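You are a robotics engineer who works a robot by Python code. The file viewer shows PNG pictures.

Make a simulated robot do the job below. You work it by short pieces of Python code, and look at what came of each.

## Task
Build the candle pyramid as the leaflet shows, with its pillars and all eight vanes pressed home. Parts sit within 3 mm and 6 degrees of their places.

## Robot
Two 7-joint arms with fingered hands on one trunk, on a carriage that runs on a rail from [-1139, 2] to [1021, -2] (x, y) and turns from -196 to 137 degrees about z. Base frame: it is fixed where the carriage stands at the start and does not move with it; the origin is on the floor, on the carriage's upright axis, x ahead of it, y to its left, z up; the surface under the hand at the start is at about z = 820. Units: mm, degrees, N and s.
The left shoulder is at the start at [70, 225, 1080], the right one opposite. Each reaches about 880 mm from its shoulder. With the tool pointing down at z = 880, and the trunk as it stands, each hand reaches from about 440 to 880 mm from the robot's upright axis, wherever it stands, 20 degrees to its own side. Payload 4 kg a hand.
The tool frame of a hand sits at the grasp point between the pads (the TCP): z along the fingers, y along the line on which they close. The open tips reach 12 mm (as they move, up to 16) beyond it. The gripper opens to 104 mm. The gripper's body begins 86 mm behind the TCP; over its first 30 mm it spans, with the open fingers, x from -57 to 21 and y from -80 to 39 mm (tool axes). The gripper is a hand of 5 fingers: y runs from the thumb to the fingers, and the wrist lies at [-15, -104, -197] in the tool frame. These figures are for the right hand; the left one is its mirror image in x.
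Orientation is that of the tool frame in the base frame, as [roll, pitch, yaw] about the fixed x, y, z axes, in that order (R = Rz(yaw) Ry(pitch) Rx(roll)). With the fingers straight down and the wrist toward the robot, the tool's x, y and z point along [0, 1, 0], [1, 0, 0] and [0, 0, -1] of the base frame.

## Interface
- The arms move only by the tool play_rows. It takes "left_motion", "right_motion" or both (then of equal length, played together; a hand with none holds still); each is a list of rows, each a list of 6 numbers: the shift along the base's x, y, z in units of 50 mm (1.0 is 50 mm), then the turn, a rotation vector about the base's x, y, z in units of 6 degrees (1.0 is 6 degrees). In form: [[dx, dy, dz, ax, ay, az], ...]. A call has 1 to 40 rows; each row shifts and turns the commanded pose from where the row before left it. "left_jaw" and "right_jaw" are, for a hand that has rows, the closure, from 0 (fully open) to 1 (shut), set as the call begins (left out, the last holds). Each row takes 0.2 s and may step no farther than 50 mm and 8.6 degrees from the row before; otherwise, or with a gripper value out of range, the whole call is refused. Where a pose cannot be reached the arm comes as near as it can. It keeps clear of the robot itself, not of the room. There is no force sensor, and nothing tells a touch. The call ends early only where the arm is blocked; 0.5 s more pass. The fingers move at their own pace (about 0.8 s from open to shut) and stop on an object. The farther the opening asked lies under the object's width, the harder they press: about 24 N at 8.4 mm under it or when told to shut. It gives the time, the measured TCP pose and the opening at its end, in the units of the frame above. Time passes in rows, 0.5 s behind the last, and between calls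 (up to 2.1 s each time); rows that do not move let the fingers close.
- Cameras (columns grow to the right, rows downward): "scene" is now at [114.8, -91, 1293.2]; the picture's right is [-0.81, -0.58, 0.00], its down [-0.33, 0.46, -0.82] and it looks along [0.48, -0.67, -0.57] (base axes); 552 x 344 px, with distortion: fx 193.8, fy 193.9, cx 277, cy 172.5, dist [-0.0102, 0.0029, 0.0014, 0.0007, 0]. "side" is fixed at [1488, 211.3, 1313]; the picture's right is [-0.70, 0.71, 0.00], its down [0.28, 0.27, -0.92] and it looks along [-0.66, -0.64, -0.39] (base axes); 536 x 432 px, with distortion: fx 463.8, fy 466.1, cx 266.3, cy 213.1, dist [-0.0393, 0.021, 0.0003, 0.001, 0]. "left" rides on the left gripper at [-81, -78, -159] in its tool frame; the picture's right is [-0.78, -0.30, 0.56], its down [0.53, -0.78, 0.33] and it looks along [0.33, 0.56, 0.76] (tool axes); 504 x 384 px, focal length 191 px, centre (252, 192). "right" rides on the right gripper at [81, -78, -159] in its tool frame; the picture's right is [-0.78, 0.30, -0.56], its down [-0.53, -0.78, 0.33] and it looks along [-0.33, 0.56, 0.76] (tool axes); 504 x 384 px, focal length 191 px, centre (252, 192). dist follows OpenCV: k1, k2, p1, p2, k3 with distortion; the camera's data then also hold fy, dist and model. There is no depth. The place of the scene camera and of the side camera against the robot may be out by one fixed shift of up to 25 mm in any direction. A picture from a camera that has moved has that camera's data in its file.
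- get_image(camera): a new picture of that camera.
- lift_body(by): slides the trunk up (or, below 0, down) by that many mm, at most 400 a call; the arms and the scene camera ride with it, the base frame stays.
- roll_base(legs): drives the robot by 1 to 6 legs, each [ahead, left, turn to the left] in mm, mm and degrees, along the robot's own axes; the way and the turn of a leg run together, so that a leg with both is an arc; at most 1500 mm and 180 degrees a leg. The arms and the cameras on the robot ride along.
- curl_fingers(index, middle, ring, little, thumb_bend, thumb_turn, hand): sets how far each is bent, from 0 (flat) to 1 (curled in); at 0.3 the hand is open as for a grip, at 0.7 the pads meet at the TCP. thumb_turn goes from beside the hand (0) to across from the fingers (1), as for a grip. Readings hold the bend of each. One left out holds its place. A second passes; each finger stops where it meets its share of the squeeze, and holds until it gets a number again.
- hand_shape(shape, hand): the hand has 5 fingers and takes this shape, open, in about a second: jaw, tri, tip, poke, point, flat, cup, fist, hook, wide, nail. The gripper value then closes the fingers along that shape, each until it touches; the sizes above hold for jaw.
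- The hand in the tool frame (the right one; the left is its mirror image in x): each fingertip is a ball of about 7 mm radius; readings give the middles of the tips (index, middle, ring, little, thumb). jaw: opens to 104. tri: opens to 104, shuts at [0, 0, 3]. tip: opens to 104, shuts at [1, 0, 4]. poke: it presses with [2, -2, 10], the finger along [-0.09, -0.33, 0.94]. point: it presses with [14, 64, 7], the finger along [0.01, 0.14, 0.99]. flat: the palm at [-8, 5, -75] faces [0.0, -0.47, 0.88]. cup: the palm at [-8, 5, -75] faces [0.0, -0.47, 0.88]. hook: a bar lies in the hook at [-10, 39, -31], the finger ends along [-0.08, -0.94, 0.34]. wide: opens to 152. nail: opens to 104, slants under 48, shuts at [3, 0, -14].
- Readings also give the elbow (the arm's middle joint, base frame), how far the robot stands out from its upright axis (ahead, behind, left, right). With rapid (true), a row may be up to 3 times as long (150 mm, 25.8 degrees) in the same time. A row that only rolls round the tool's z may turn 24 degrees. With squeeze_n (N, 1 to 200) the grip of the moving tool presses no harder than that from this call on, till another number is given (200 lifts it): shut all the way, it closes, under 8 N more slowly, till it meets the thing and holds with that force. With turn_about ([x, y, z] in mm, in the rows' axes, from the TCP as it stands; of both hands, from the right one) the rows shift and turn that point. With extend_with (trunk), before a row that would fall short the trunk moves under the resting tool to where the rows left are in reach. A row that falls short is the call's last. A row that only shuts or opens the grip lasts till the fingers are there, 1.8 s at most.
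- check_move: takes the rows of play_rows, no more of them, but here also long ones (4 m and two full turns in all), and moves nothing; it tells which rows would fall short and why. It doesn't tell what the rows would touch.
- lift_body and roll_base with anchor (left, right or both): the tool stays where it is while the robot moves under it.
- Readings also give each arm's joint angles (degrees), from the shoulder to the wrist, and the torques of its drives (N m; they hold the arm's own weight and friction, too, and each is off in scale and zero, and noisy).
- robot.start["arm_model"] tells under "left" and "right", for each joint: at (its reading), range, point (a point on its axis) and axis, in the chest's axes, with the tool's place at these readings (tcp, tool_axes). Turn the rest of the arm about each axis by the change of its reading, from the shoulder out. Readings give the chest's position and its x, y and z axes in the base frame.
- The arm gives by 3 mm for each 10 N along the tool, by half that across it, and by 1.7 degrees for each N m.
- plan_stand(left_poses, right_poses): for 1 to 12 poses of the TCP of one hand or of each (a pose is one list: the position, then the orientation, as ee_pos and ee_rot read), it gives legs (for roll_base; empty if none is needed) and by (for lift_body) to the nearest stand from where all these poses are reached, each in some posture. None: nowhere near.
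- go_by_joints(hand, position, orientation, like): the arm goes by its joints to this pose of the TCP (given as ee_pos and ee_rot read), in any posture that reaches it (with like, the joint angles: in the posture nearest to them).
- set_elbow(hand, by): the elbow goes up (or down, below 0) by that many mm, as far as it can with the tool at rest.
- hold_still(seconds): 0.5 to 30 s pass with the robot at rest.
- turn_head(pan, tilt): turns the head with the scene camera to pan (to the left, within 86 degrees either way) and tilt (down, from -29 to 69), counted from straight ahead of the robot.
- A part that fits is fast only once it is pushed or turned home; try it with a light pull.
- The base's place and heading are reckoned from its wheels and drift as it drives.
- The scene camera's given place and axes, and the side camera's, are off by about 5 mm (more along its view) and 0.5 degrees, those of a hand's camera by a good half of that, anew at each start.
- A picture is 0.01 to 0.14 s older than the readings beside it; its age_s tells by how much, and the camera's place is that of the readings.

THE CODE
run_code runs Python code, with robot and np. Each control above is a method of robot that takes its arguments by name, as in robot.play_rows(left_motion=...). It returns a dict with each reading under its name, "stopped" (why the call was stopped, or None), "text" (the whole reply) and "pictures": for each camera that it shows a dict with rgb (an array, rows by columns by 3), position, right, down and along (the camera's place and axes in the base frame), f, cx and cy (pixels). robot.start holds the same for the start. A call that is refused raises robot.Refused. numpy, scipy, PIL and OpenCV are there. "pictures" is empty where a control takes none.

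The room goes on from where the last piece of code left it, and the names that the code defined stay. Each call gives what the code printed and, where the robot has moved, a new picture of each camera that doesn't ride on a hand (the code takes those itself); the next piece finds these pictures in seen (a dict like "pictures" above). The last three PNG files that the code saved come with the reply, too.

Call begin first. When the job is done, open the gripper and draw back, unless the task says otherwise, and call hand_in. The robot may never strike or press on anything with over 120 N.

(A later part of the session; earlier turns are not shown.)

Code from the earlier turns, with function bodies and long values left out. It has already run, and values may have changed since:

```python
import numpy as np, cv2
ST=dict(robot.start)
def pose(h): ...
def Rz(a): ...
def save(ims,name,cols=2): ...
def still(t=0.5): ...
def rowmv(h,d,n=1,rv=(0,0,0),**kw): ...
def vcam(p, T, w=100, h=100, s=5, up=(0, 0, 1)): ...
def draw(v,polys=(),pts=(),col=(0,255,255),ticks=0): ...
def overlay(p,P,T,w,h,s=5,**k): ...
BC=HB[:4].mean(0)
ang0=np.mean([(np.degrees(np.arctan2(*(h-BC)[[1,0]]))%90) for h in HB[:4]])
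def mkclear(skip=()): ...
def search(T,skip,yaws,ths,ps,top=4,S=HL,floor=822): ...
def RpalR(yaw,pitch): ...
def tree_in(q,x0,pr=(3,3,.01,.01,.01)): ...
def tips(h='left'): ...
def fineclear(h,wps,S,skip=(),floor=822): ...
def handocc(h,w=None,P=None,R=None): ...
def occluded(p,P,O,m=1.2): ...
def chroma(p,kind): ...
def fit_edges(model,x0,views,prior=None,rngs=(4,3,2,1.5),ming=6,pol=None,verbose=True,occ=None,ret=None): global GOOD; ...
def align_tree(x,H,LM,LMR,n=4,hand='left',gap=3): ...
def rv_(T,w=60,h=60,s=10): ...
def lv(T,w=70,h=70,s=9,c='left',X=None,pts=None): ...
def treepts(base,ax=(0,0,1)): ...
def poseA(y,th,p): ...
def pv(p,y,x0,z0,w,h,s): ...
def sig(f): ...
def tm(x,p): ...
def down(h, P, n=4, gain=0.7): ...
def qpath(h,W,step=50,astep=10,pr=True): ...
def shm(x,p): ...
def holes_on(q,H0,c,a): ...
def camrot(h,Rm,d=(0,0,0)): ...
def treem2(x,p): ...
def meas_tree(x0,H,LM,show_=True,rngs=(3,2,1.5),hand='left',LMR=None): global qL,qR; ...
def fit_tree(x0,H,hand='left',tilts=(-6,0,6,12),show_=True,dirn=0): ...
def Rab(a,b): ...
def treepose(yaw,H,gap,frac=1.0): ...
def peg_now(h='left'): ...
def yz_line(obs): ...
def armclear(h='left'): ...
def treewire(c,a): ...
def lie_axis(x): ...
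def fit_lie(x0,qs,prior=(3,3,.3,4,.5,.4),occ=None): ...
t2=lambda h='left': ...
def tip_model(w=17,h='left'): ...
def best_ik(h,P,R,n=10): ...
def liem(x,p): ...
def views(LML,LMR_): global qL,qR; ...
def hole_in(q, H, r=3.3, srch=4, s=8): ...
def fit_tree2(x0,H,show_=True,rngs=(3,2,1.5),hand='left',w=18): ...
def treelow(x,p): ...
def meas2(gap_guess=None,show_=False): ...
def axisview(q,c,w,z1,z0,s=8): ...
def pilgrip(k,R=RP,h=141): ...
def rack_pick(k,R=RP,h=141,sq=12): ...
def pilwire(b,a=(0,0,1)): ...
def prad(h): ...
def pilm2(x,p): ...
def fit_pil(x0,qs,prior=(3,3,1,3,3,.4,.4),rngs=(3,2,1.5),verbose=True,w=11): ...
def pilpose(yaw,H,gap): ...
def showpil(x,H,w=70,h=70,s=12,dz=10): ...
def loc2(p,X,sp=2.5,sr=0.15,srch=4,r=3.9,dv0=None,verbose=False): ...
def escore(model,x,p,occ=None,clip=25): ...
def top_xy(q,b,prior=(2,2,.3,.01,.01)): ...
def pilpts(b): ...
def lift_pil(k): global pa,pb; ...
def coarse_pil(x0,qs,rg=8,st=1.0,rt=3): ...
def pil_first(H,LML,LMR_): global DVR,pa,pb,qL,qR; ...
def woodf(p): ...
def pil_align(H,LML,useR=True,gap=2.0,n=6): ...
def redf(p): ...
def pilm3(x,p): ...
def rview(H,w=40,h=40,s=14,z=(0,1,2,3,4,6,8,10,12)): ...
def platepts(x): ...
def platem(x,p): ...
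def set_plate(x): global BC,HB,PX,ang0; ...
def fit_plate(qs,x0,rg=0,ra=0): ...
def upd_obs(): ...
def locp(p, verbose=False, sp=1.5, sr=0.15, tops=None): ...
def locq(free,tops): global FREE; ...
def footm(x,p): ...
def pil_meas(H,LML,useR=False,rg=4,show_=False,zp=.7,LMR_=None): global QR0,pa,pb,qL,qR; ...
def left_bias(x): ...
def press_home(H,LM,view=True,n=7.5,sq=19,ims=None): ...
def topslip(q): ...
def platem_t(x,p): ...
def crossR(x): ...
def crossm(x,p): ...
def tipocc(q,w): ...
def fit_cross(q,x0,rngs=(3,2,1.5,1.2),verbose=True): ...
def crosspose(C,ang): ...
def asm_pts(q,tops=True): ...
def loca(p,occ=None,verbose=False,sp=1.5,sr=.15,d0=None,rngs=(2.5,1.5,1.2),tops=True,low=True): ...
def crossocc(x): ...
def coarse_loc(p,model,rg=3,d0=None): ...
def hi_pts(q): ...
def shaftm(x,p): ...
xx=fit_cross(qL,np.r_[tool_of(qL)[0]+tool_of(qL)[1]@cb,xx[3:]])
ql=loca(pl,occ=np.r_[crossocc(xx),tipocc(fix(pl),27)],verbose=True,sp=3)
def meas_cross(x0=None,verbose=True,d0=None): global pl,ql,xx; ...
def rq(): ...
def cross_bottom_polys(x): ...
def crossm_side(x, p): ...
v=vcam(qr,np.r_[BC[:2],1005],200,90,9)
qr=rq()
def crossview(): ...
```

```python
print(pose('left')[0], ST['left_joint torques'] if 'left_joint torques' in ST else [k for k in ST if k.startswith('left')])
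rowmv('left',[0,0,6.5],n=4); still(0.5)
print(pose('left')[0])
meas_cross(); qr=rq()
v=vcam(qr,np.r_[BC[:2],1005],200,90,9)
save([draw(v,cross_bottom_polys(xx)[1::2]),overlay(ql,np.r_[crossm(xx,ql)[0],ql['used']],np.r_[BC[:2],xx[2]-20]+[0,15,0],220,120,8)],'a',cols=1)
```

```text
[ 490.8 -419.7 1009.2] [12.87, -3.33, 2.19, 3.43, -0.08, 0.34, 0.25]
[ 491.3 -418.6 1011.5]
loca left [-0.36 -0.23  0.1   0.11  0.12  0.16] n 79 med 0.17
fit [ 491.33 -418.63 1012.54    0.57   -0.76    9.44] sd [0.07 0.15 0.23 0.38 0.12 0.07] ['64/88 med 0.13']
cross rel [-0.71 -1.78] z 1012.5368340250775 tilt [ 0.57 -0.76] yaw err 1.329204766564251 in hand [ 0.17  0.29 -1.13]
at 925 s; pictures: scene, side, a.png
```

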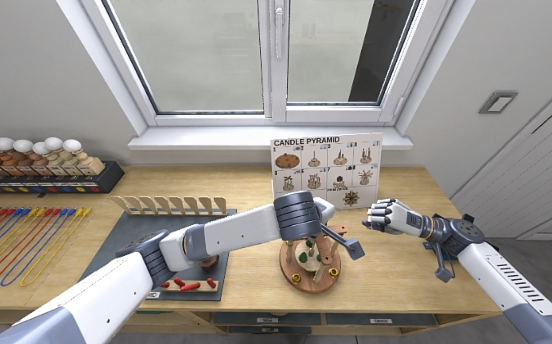

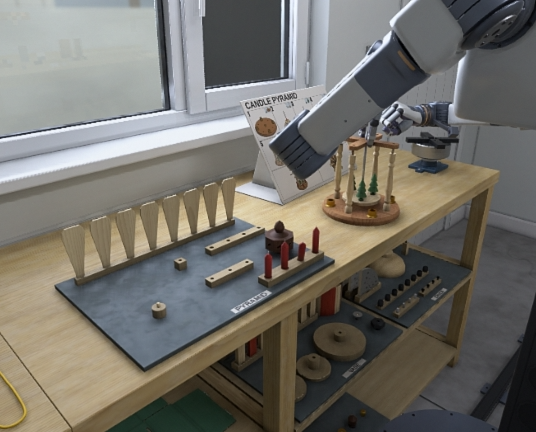

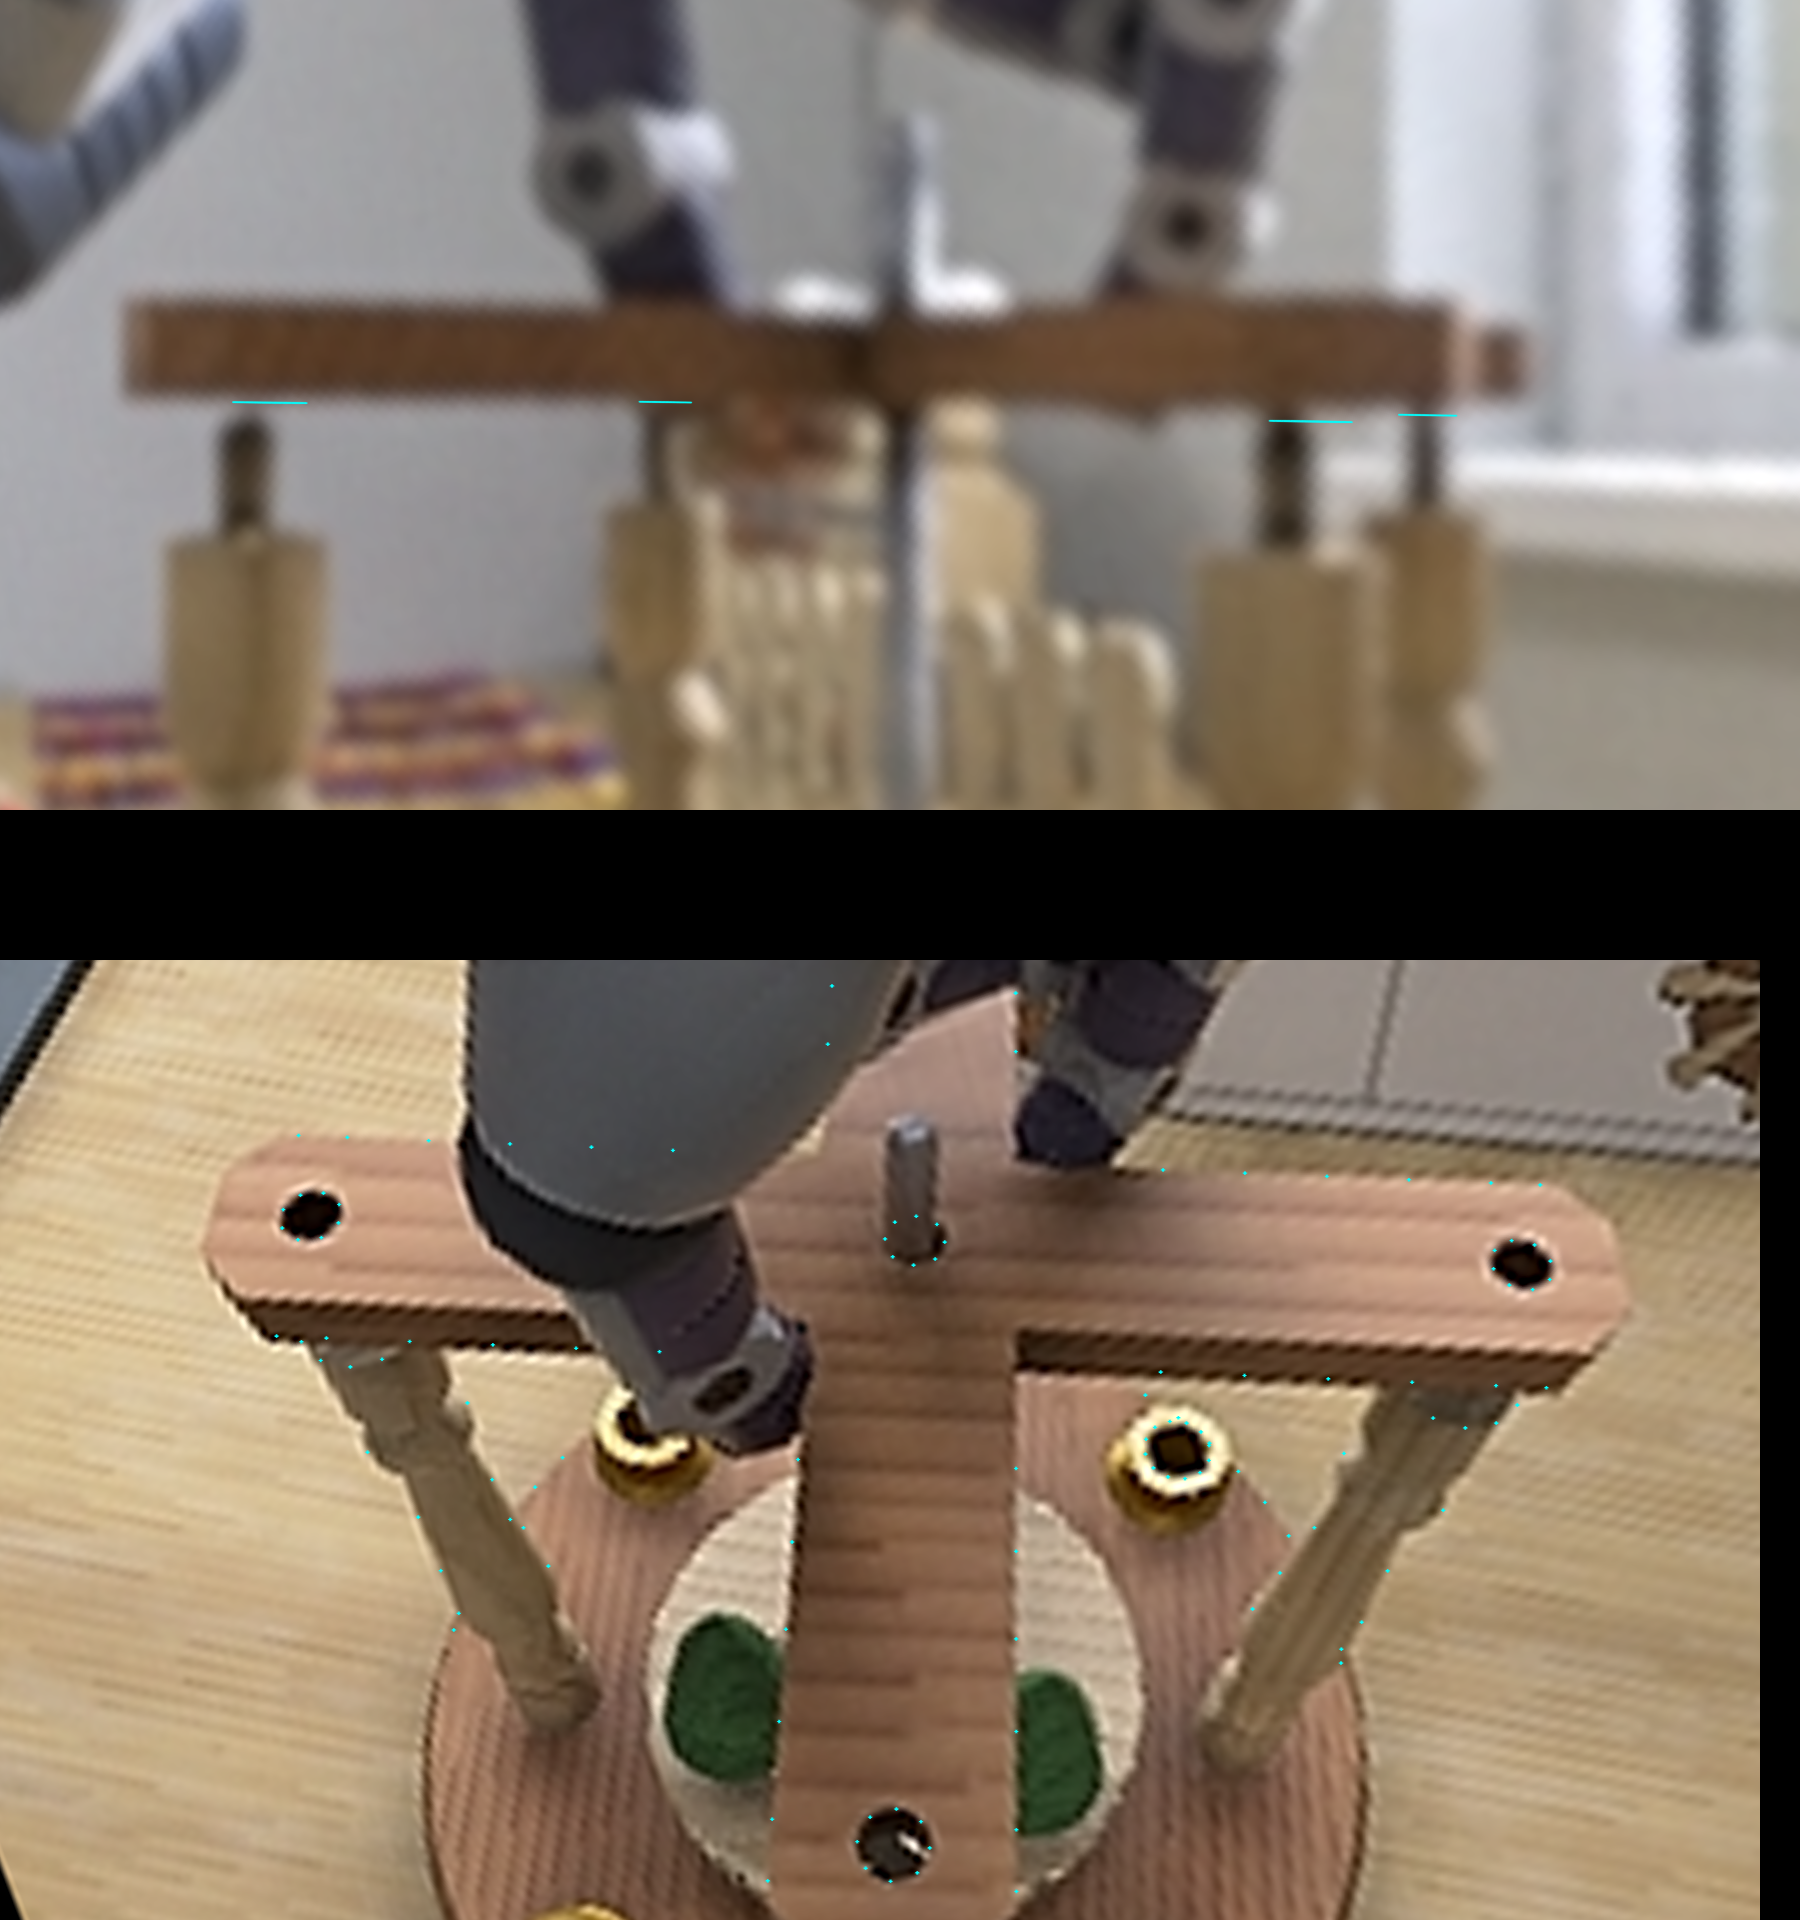

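```python
def crosscorr(dz=0,g=1.0,gy=1.0):
    e=np.r_[(BC[:2]-xx[:2])*g,dz]; rv=np.r_[-xx[3],-xx[4],(ang0-xx[5])*gy]; rv[:2]=(Rz(xx[5])@np.r_[rv[:2],0])[:2]*0.8
    print('corr',e,rv); return e,rv
e,rv=crosscorr(0.3); rowmv('left',e,n=3,rv=rv); still(0.5); print(pose('left')[0])
meas_cross(); qr=rq()
def crossview2():
    v=vcam(qr,np.r_[BC[:2],1005],200,60,9)
    save([draw(v,cross_bottom_polys(xx)[1::2],ticks=100),overlay(ql,np.r_[crossm(xx,ql)[0],ql['used']],np.r_[BC[:2],xx[2]-20]+[0,15,0],220,120,8)],'a',cols=1)
crossview2()
```

```text
corr [0.71 1.78 0.3 ] [-0.55  0.53 -1.33]
[ 492.2 -416.6 1013. ]
loca left [-0.4  -0.72 -0.68  0.13  0.11  0.08] n 73 med 0.19
fit [ 492.33 -416.67 1013.17    0.02   -0.77    7.76] sd [0.07 0.15 0.23 0.37 0.12 0.07] ['63/88 med 0.13']
cross rel [0.3  0.17] z 1013.1667614339104 tilt [ 0.02 -0.77] yaw err -0.35830819233399946 in hand [ 0.24  0.31 -1.3 ]
at 926 s; pictures: scene, side, a.png
```

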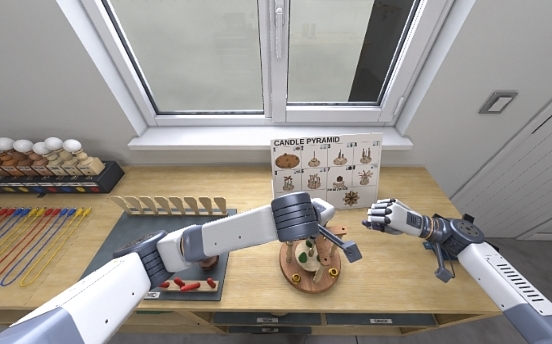

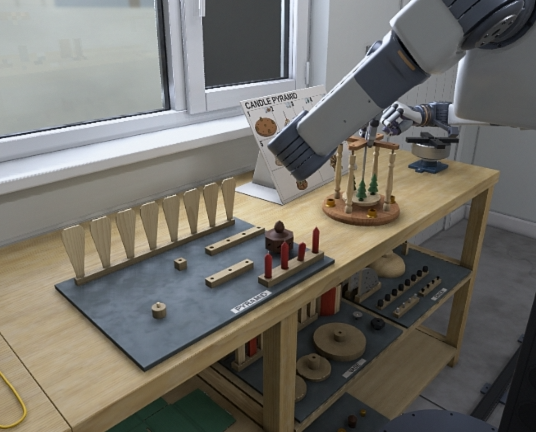

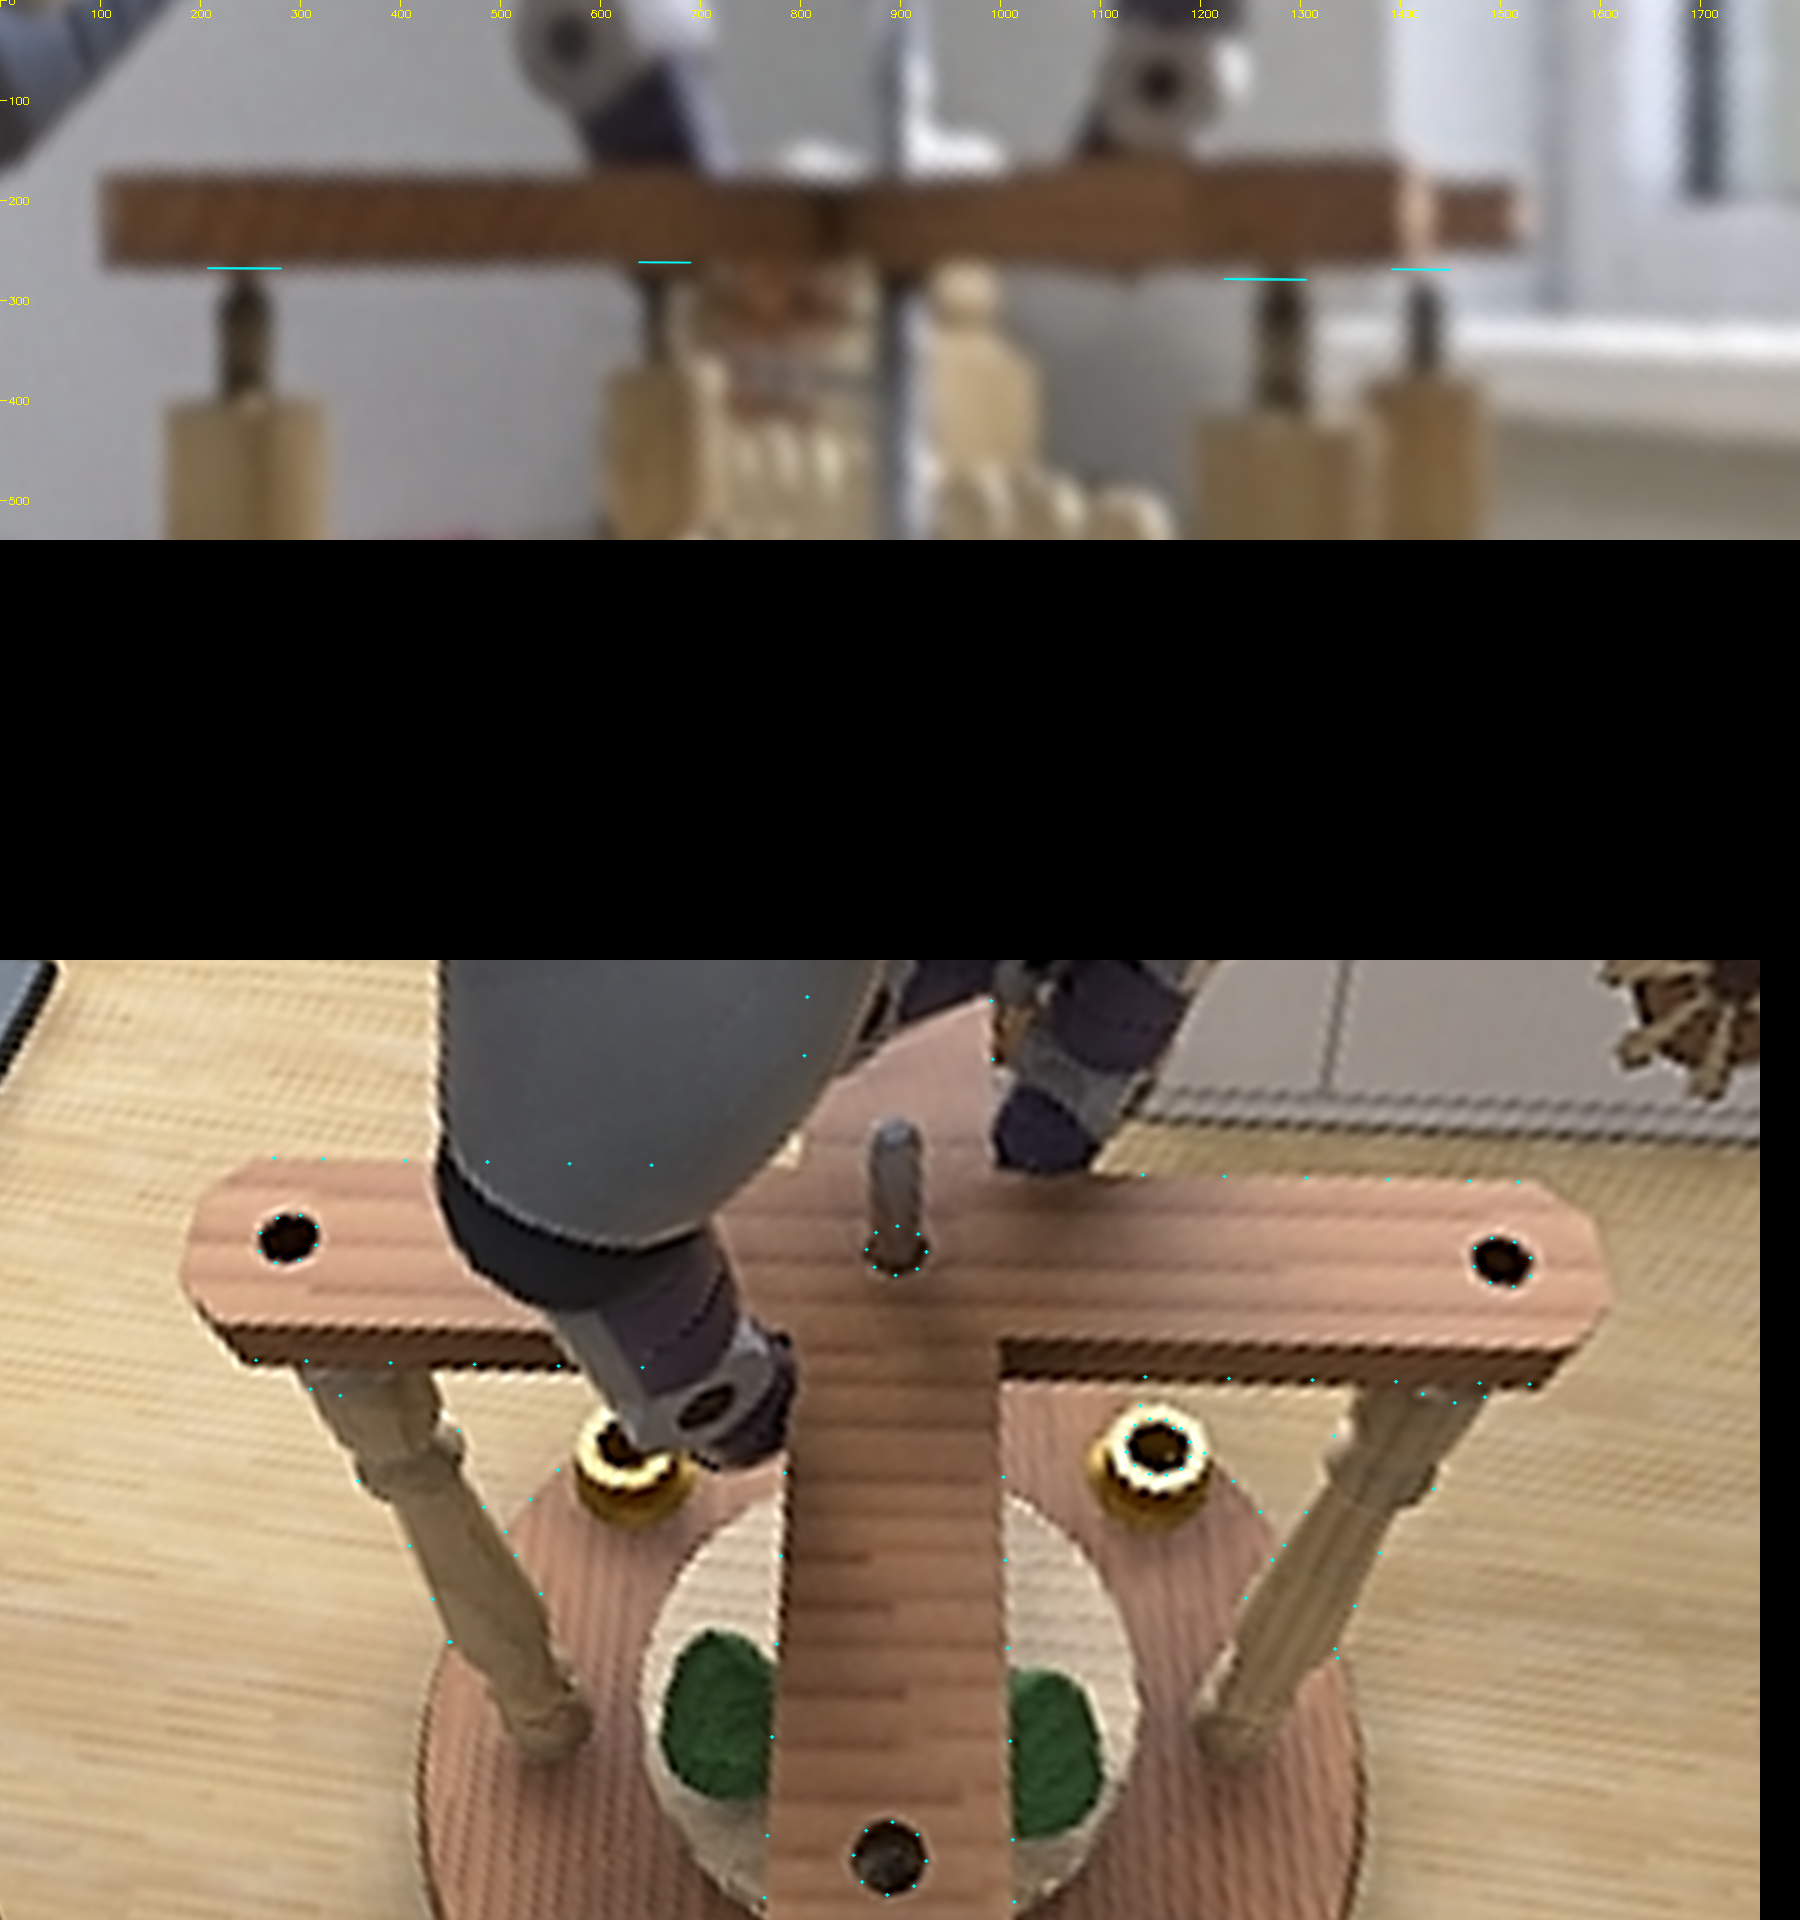

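```python
rowmv('left',[0,0,-2.5],n=3,rv=(0,0.3,0.6)); still(0.5); print(pose('left')[0])
meas_cross(); qr=rq(); crossview2()
```

```text
[ 491.9 -417.  1010.1]
loca left [ 0.16 -0.72 -0.52  0.19  0.17  0.1 ] n 73 med 0.18
fit [ 492.67 -417.5  1010.49    0.03    0.08    7.27] sd [0.07 0.15 0.23 0.37 0.12 0.07] ['63/88 med 0.11']
cross rel [ 0.63 -0.66] z 1010.4930453618939 tilt [0.03 0.08] yaw err -0.8414631134674622 in hand [ 1.03  0.56 -1.09]
at 928 s; pictures: scene, side, a.png
```

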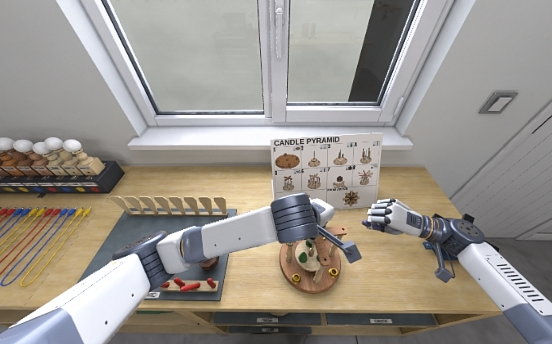

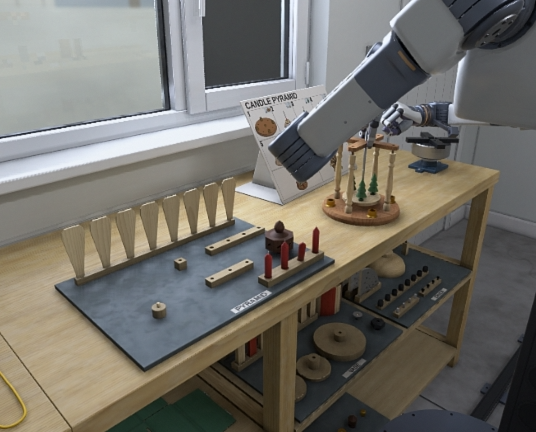

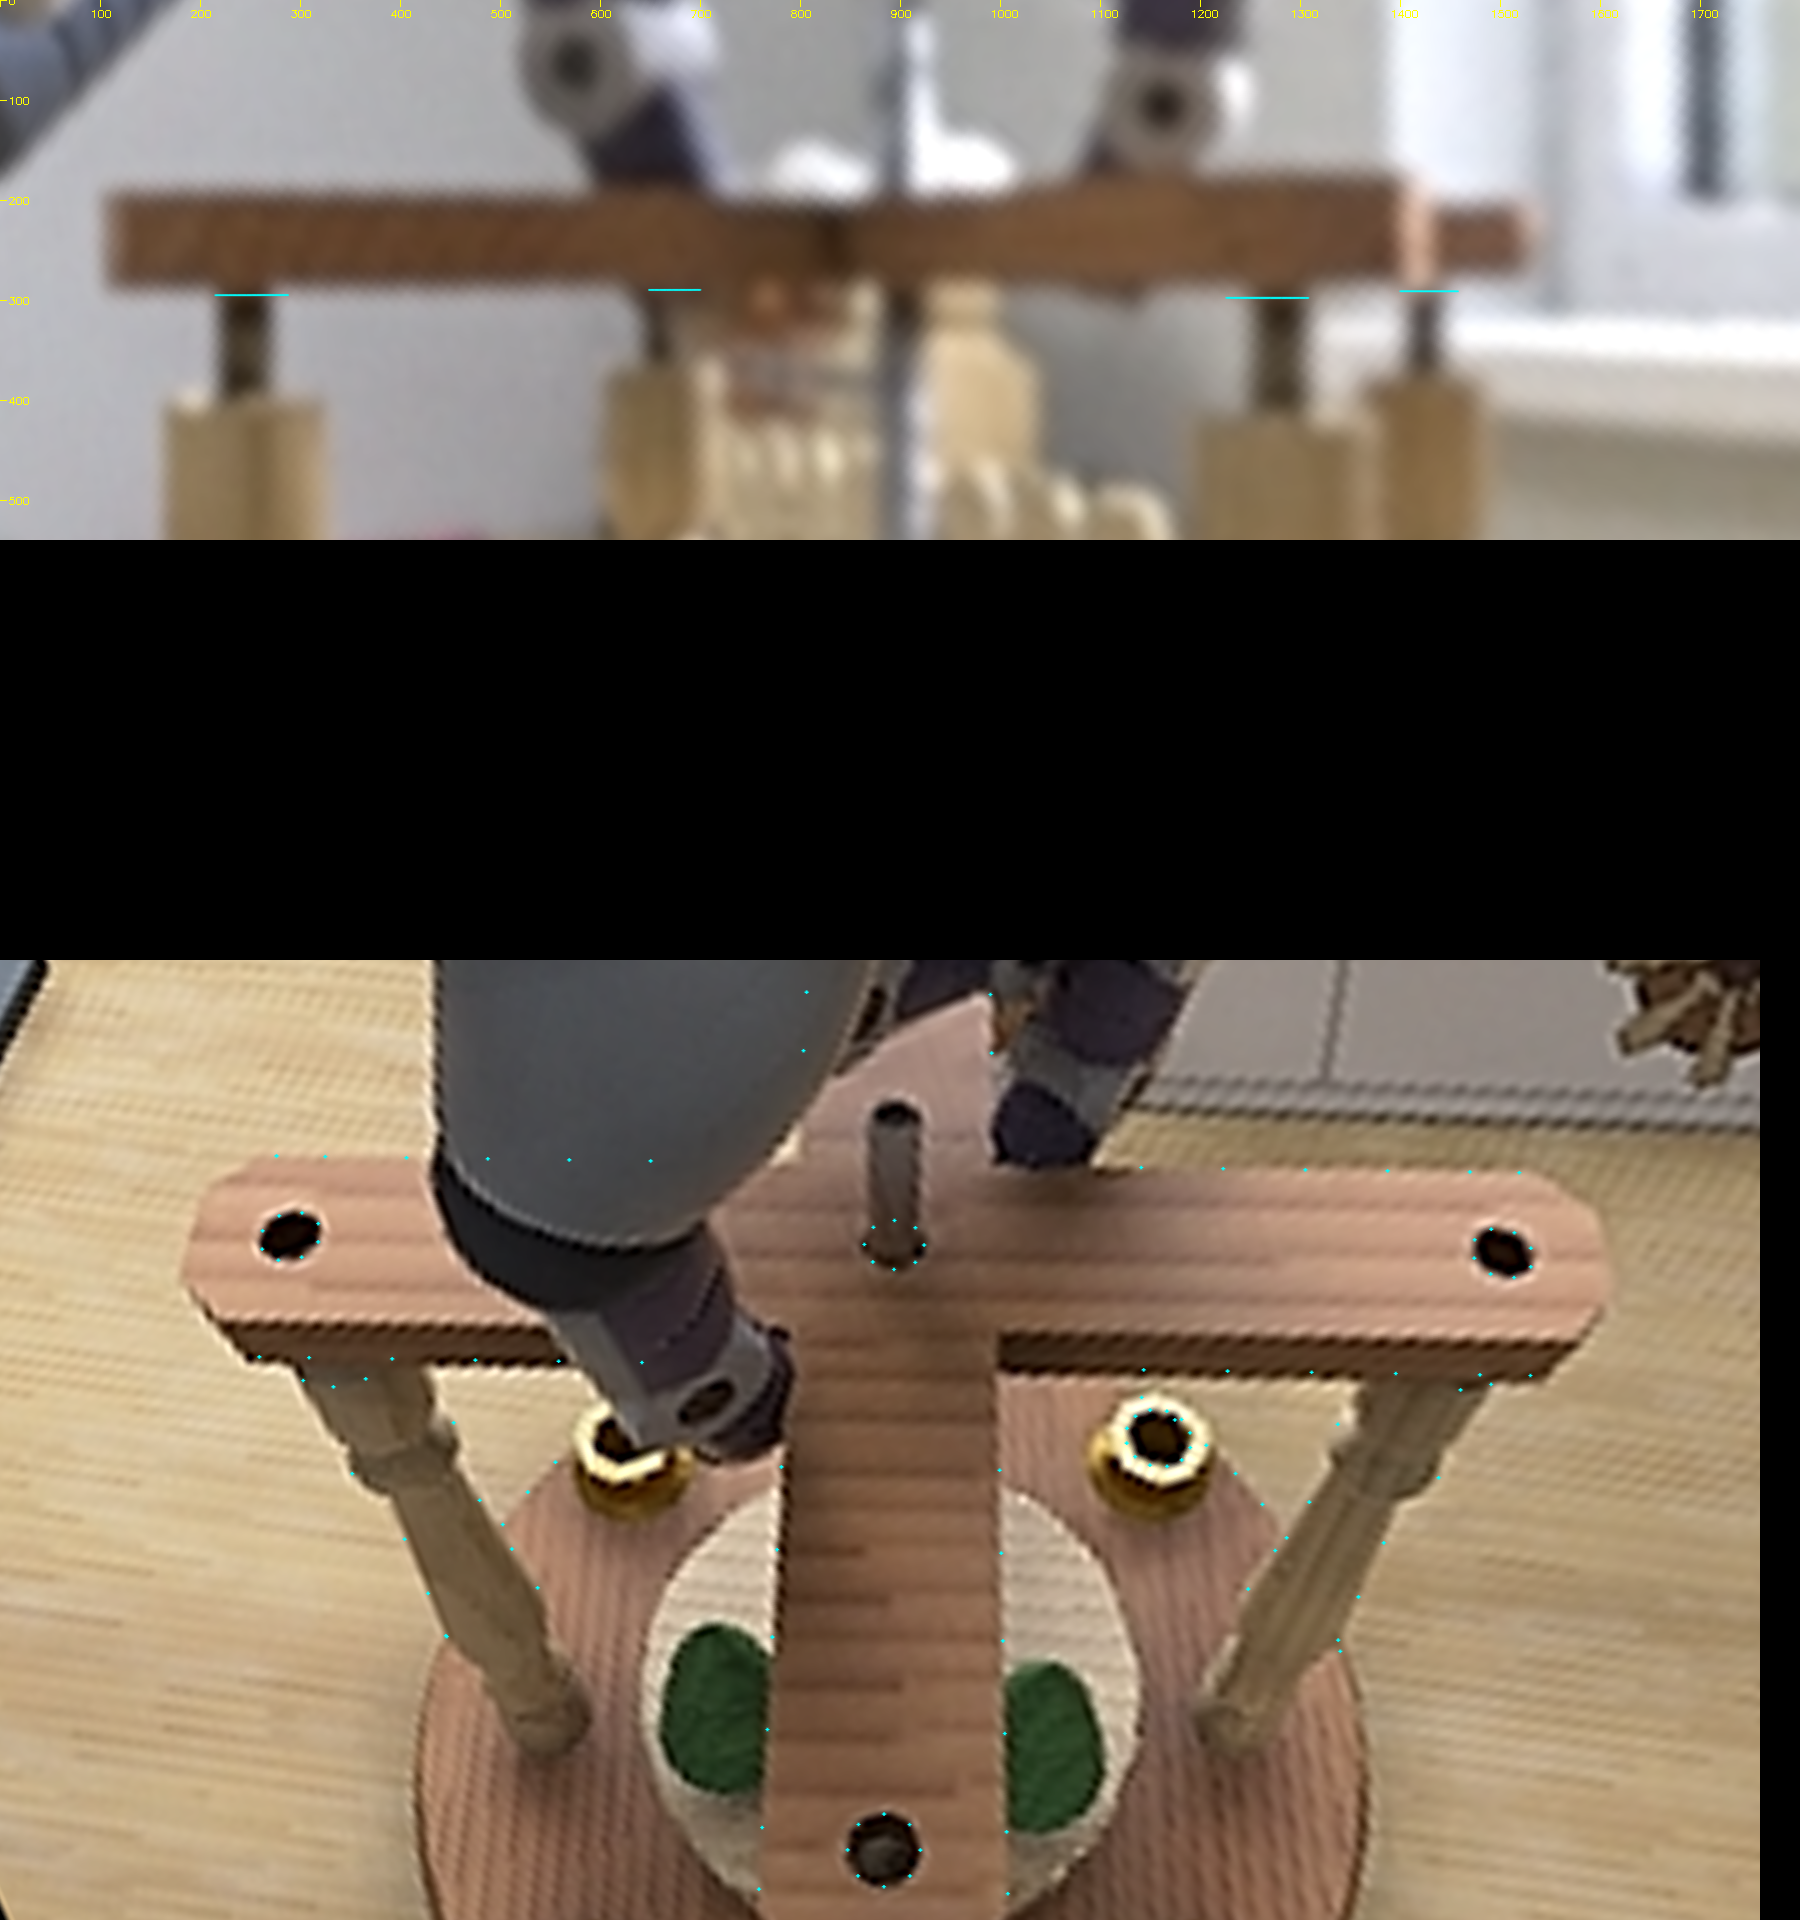

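```python
rowmv('left',[-0.3,0.5,0],n=3,rv=(0,0,1.0)); still(0.5); print(pose('left')[0], ST['left_fingertips'])
meas_cross(); qr=rq(); crossview2()
```

```text
[ 492.  -415.8 1010.2] [[0.4, 24.0, 4.3], [8.7, -1.3, -58.7], [25.5, -4.5, -65.8], [36.6, -6.2, -71.0], [1.4, -25.1, 2.7]]
loca left [-0.67 -0.48 -0.37  0.1   0.12  0.1 ] n 69 med 0.14
fit [ 492.78 -416.3  1010.34    0.19    0.27    7.92] sd [0.07 0.16 0.24 0.37 0.12 0.07] ['63/88 med 0.12']
cross rel [0.75 0.54] z 1010.342561615152 tilt [0.19 0.27] yaw err -0.18893427664264273 in hand [ 1.16  0.53 -1.21]
at 929 s; pictures: scene, side, a.png
```

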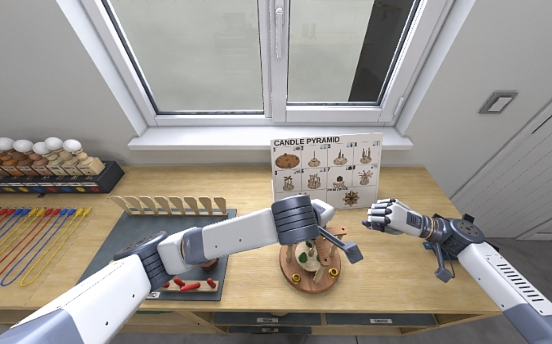

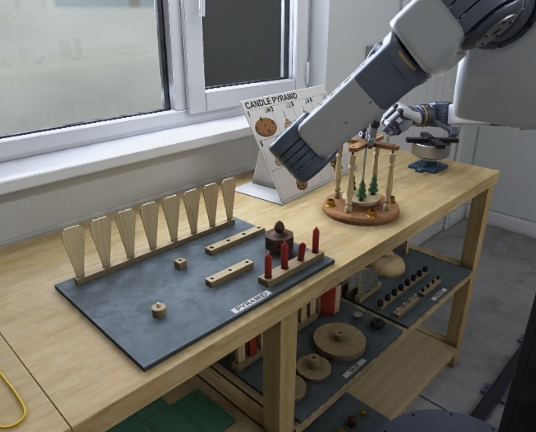

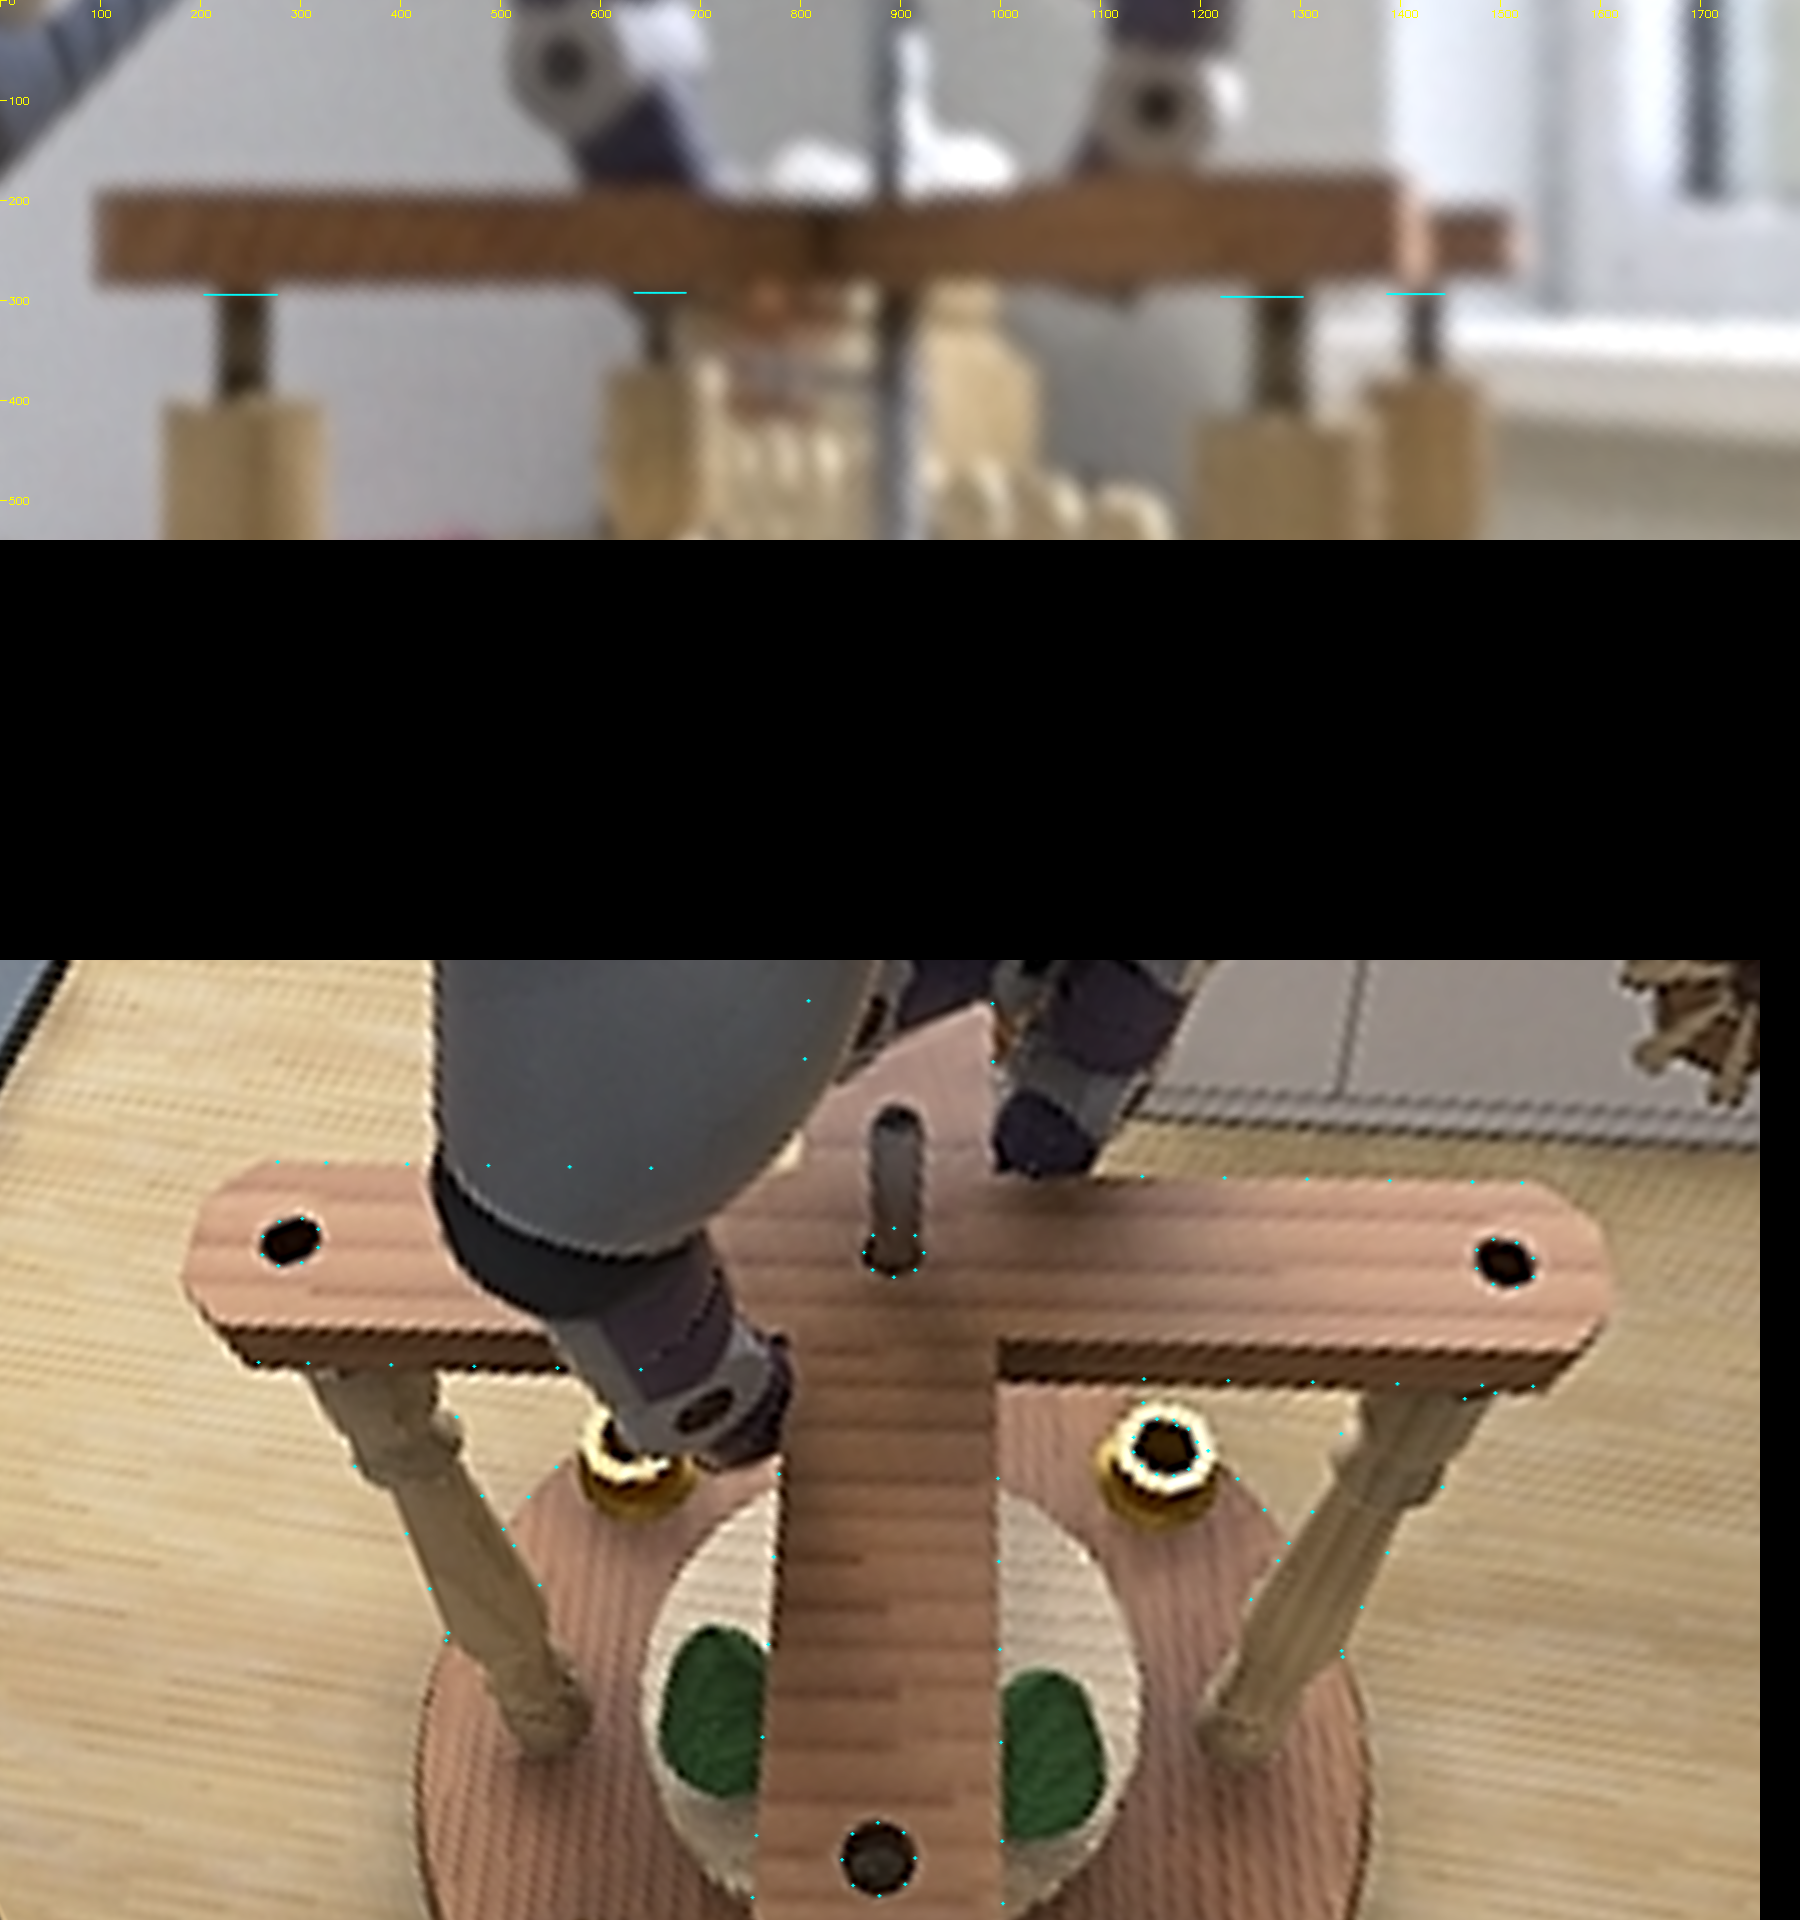

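```python
rowmv('left',[-0.7,-0.6,-1.2],n=3,rv=(0,0,0.35)); still(0.5); print(pose('left')[0], ST['left_fingertips'])
meas_cross(); qr=rq(); crossview2()
```

```text
[ 491.6 -416.4 1008.8] [[0.3, 23.1, 3.7], [8.7, -1.3, -58.7], [25.5, -4.5, -65.8], [36.6, -6.2, -71.0], [1.0, -26.8, 2.8]]
loca left [-0.41 -0.16 -0.75  0.02 -0.02 -0.08] n 69 med 0.16
fit [ 491.33 -416.72 1009.65   -0.02    0.33    7.97] sd [0.08 0.15 0.23 0.38 0.12 0.07] ['64/88 med 0.13']
cross rel [-0.7   0.12] z 1009.6483841658688 tilt [-0.02  0.33] yaw err -0.14580063396670706 in hand [ 0.65  0.02 -1.52]
at 930 s; pictures: scene, side, a.png
```

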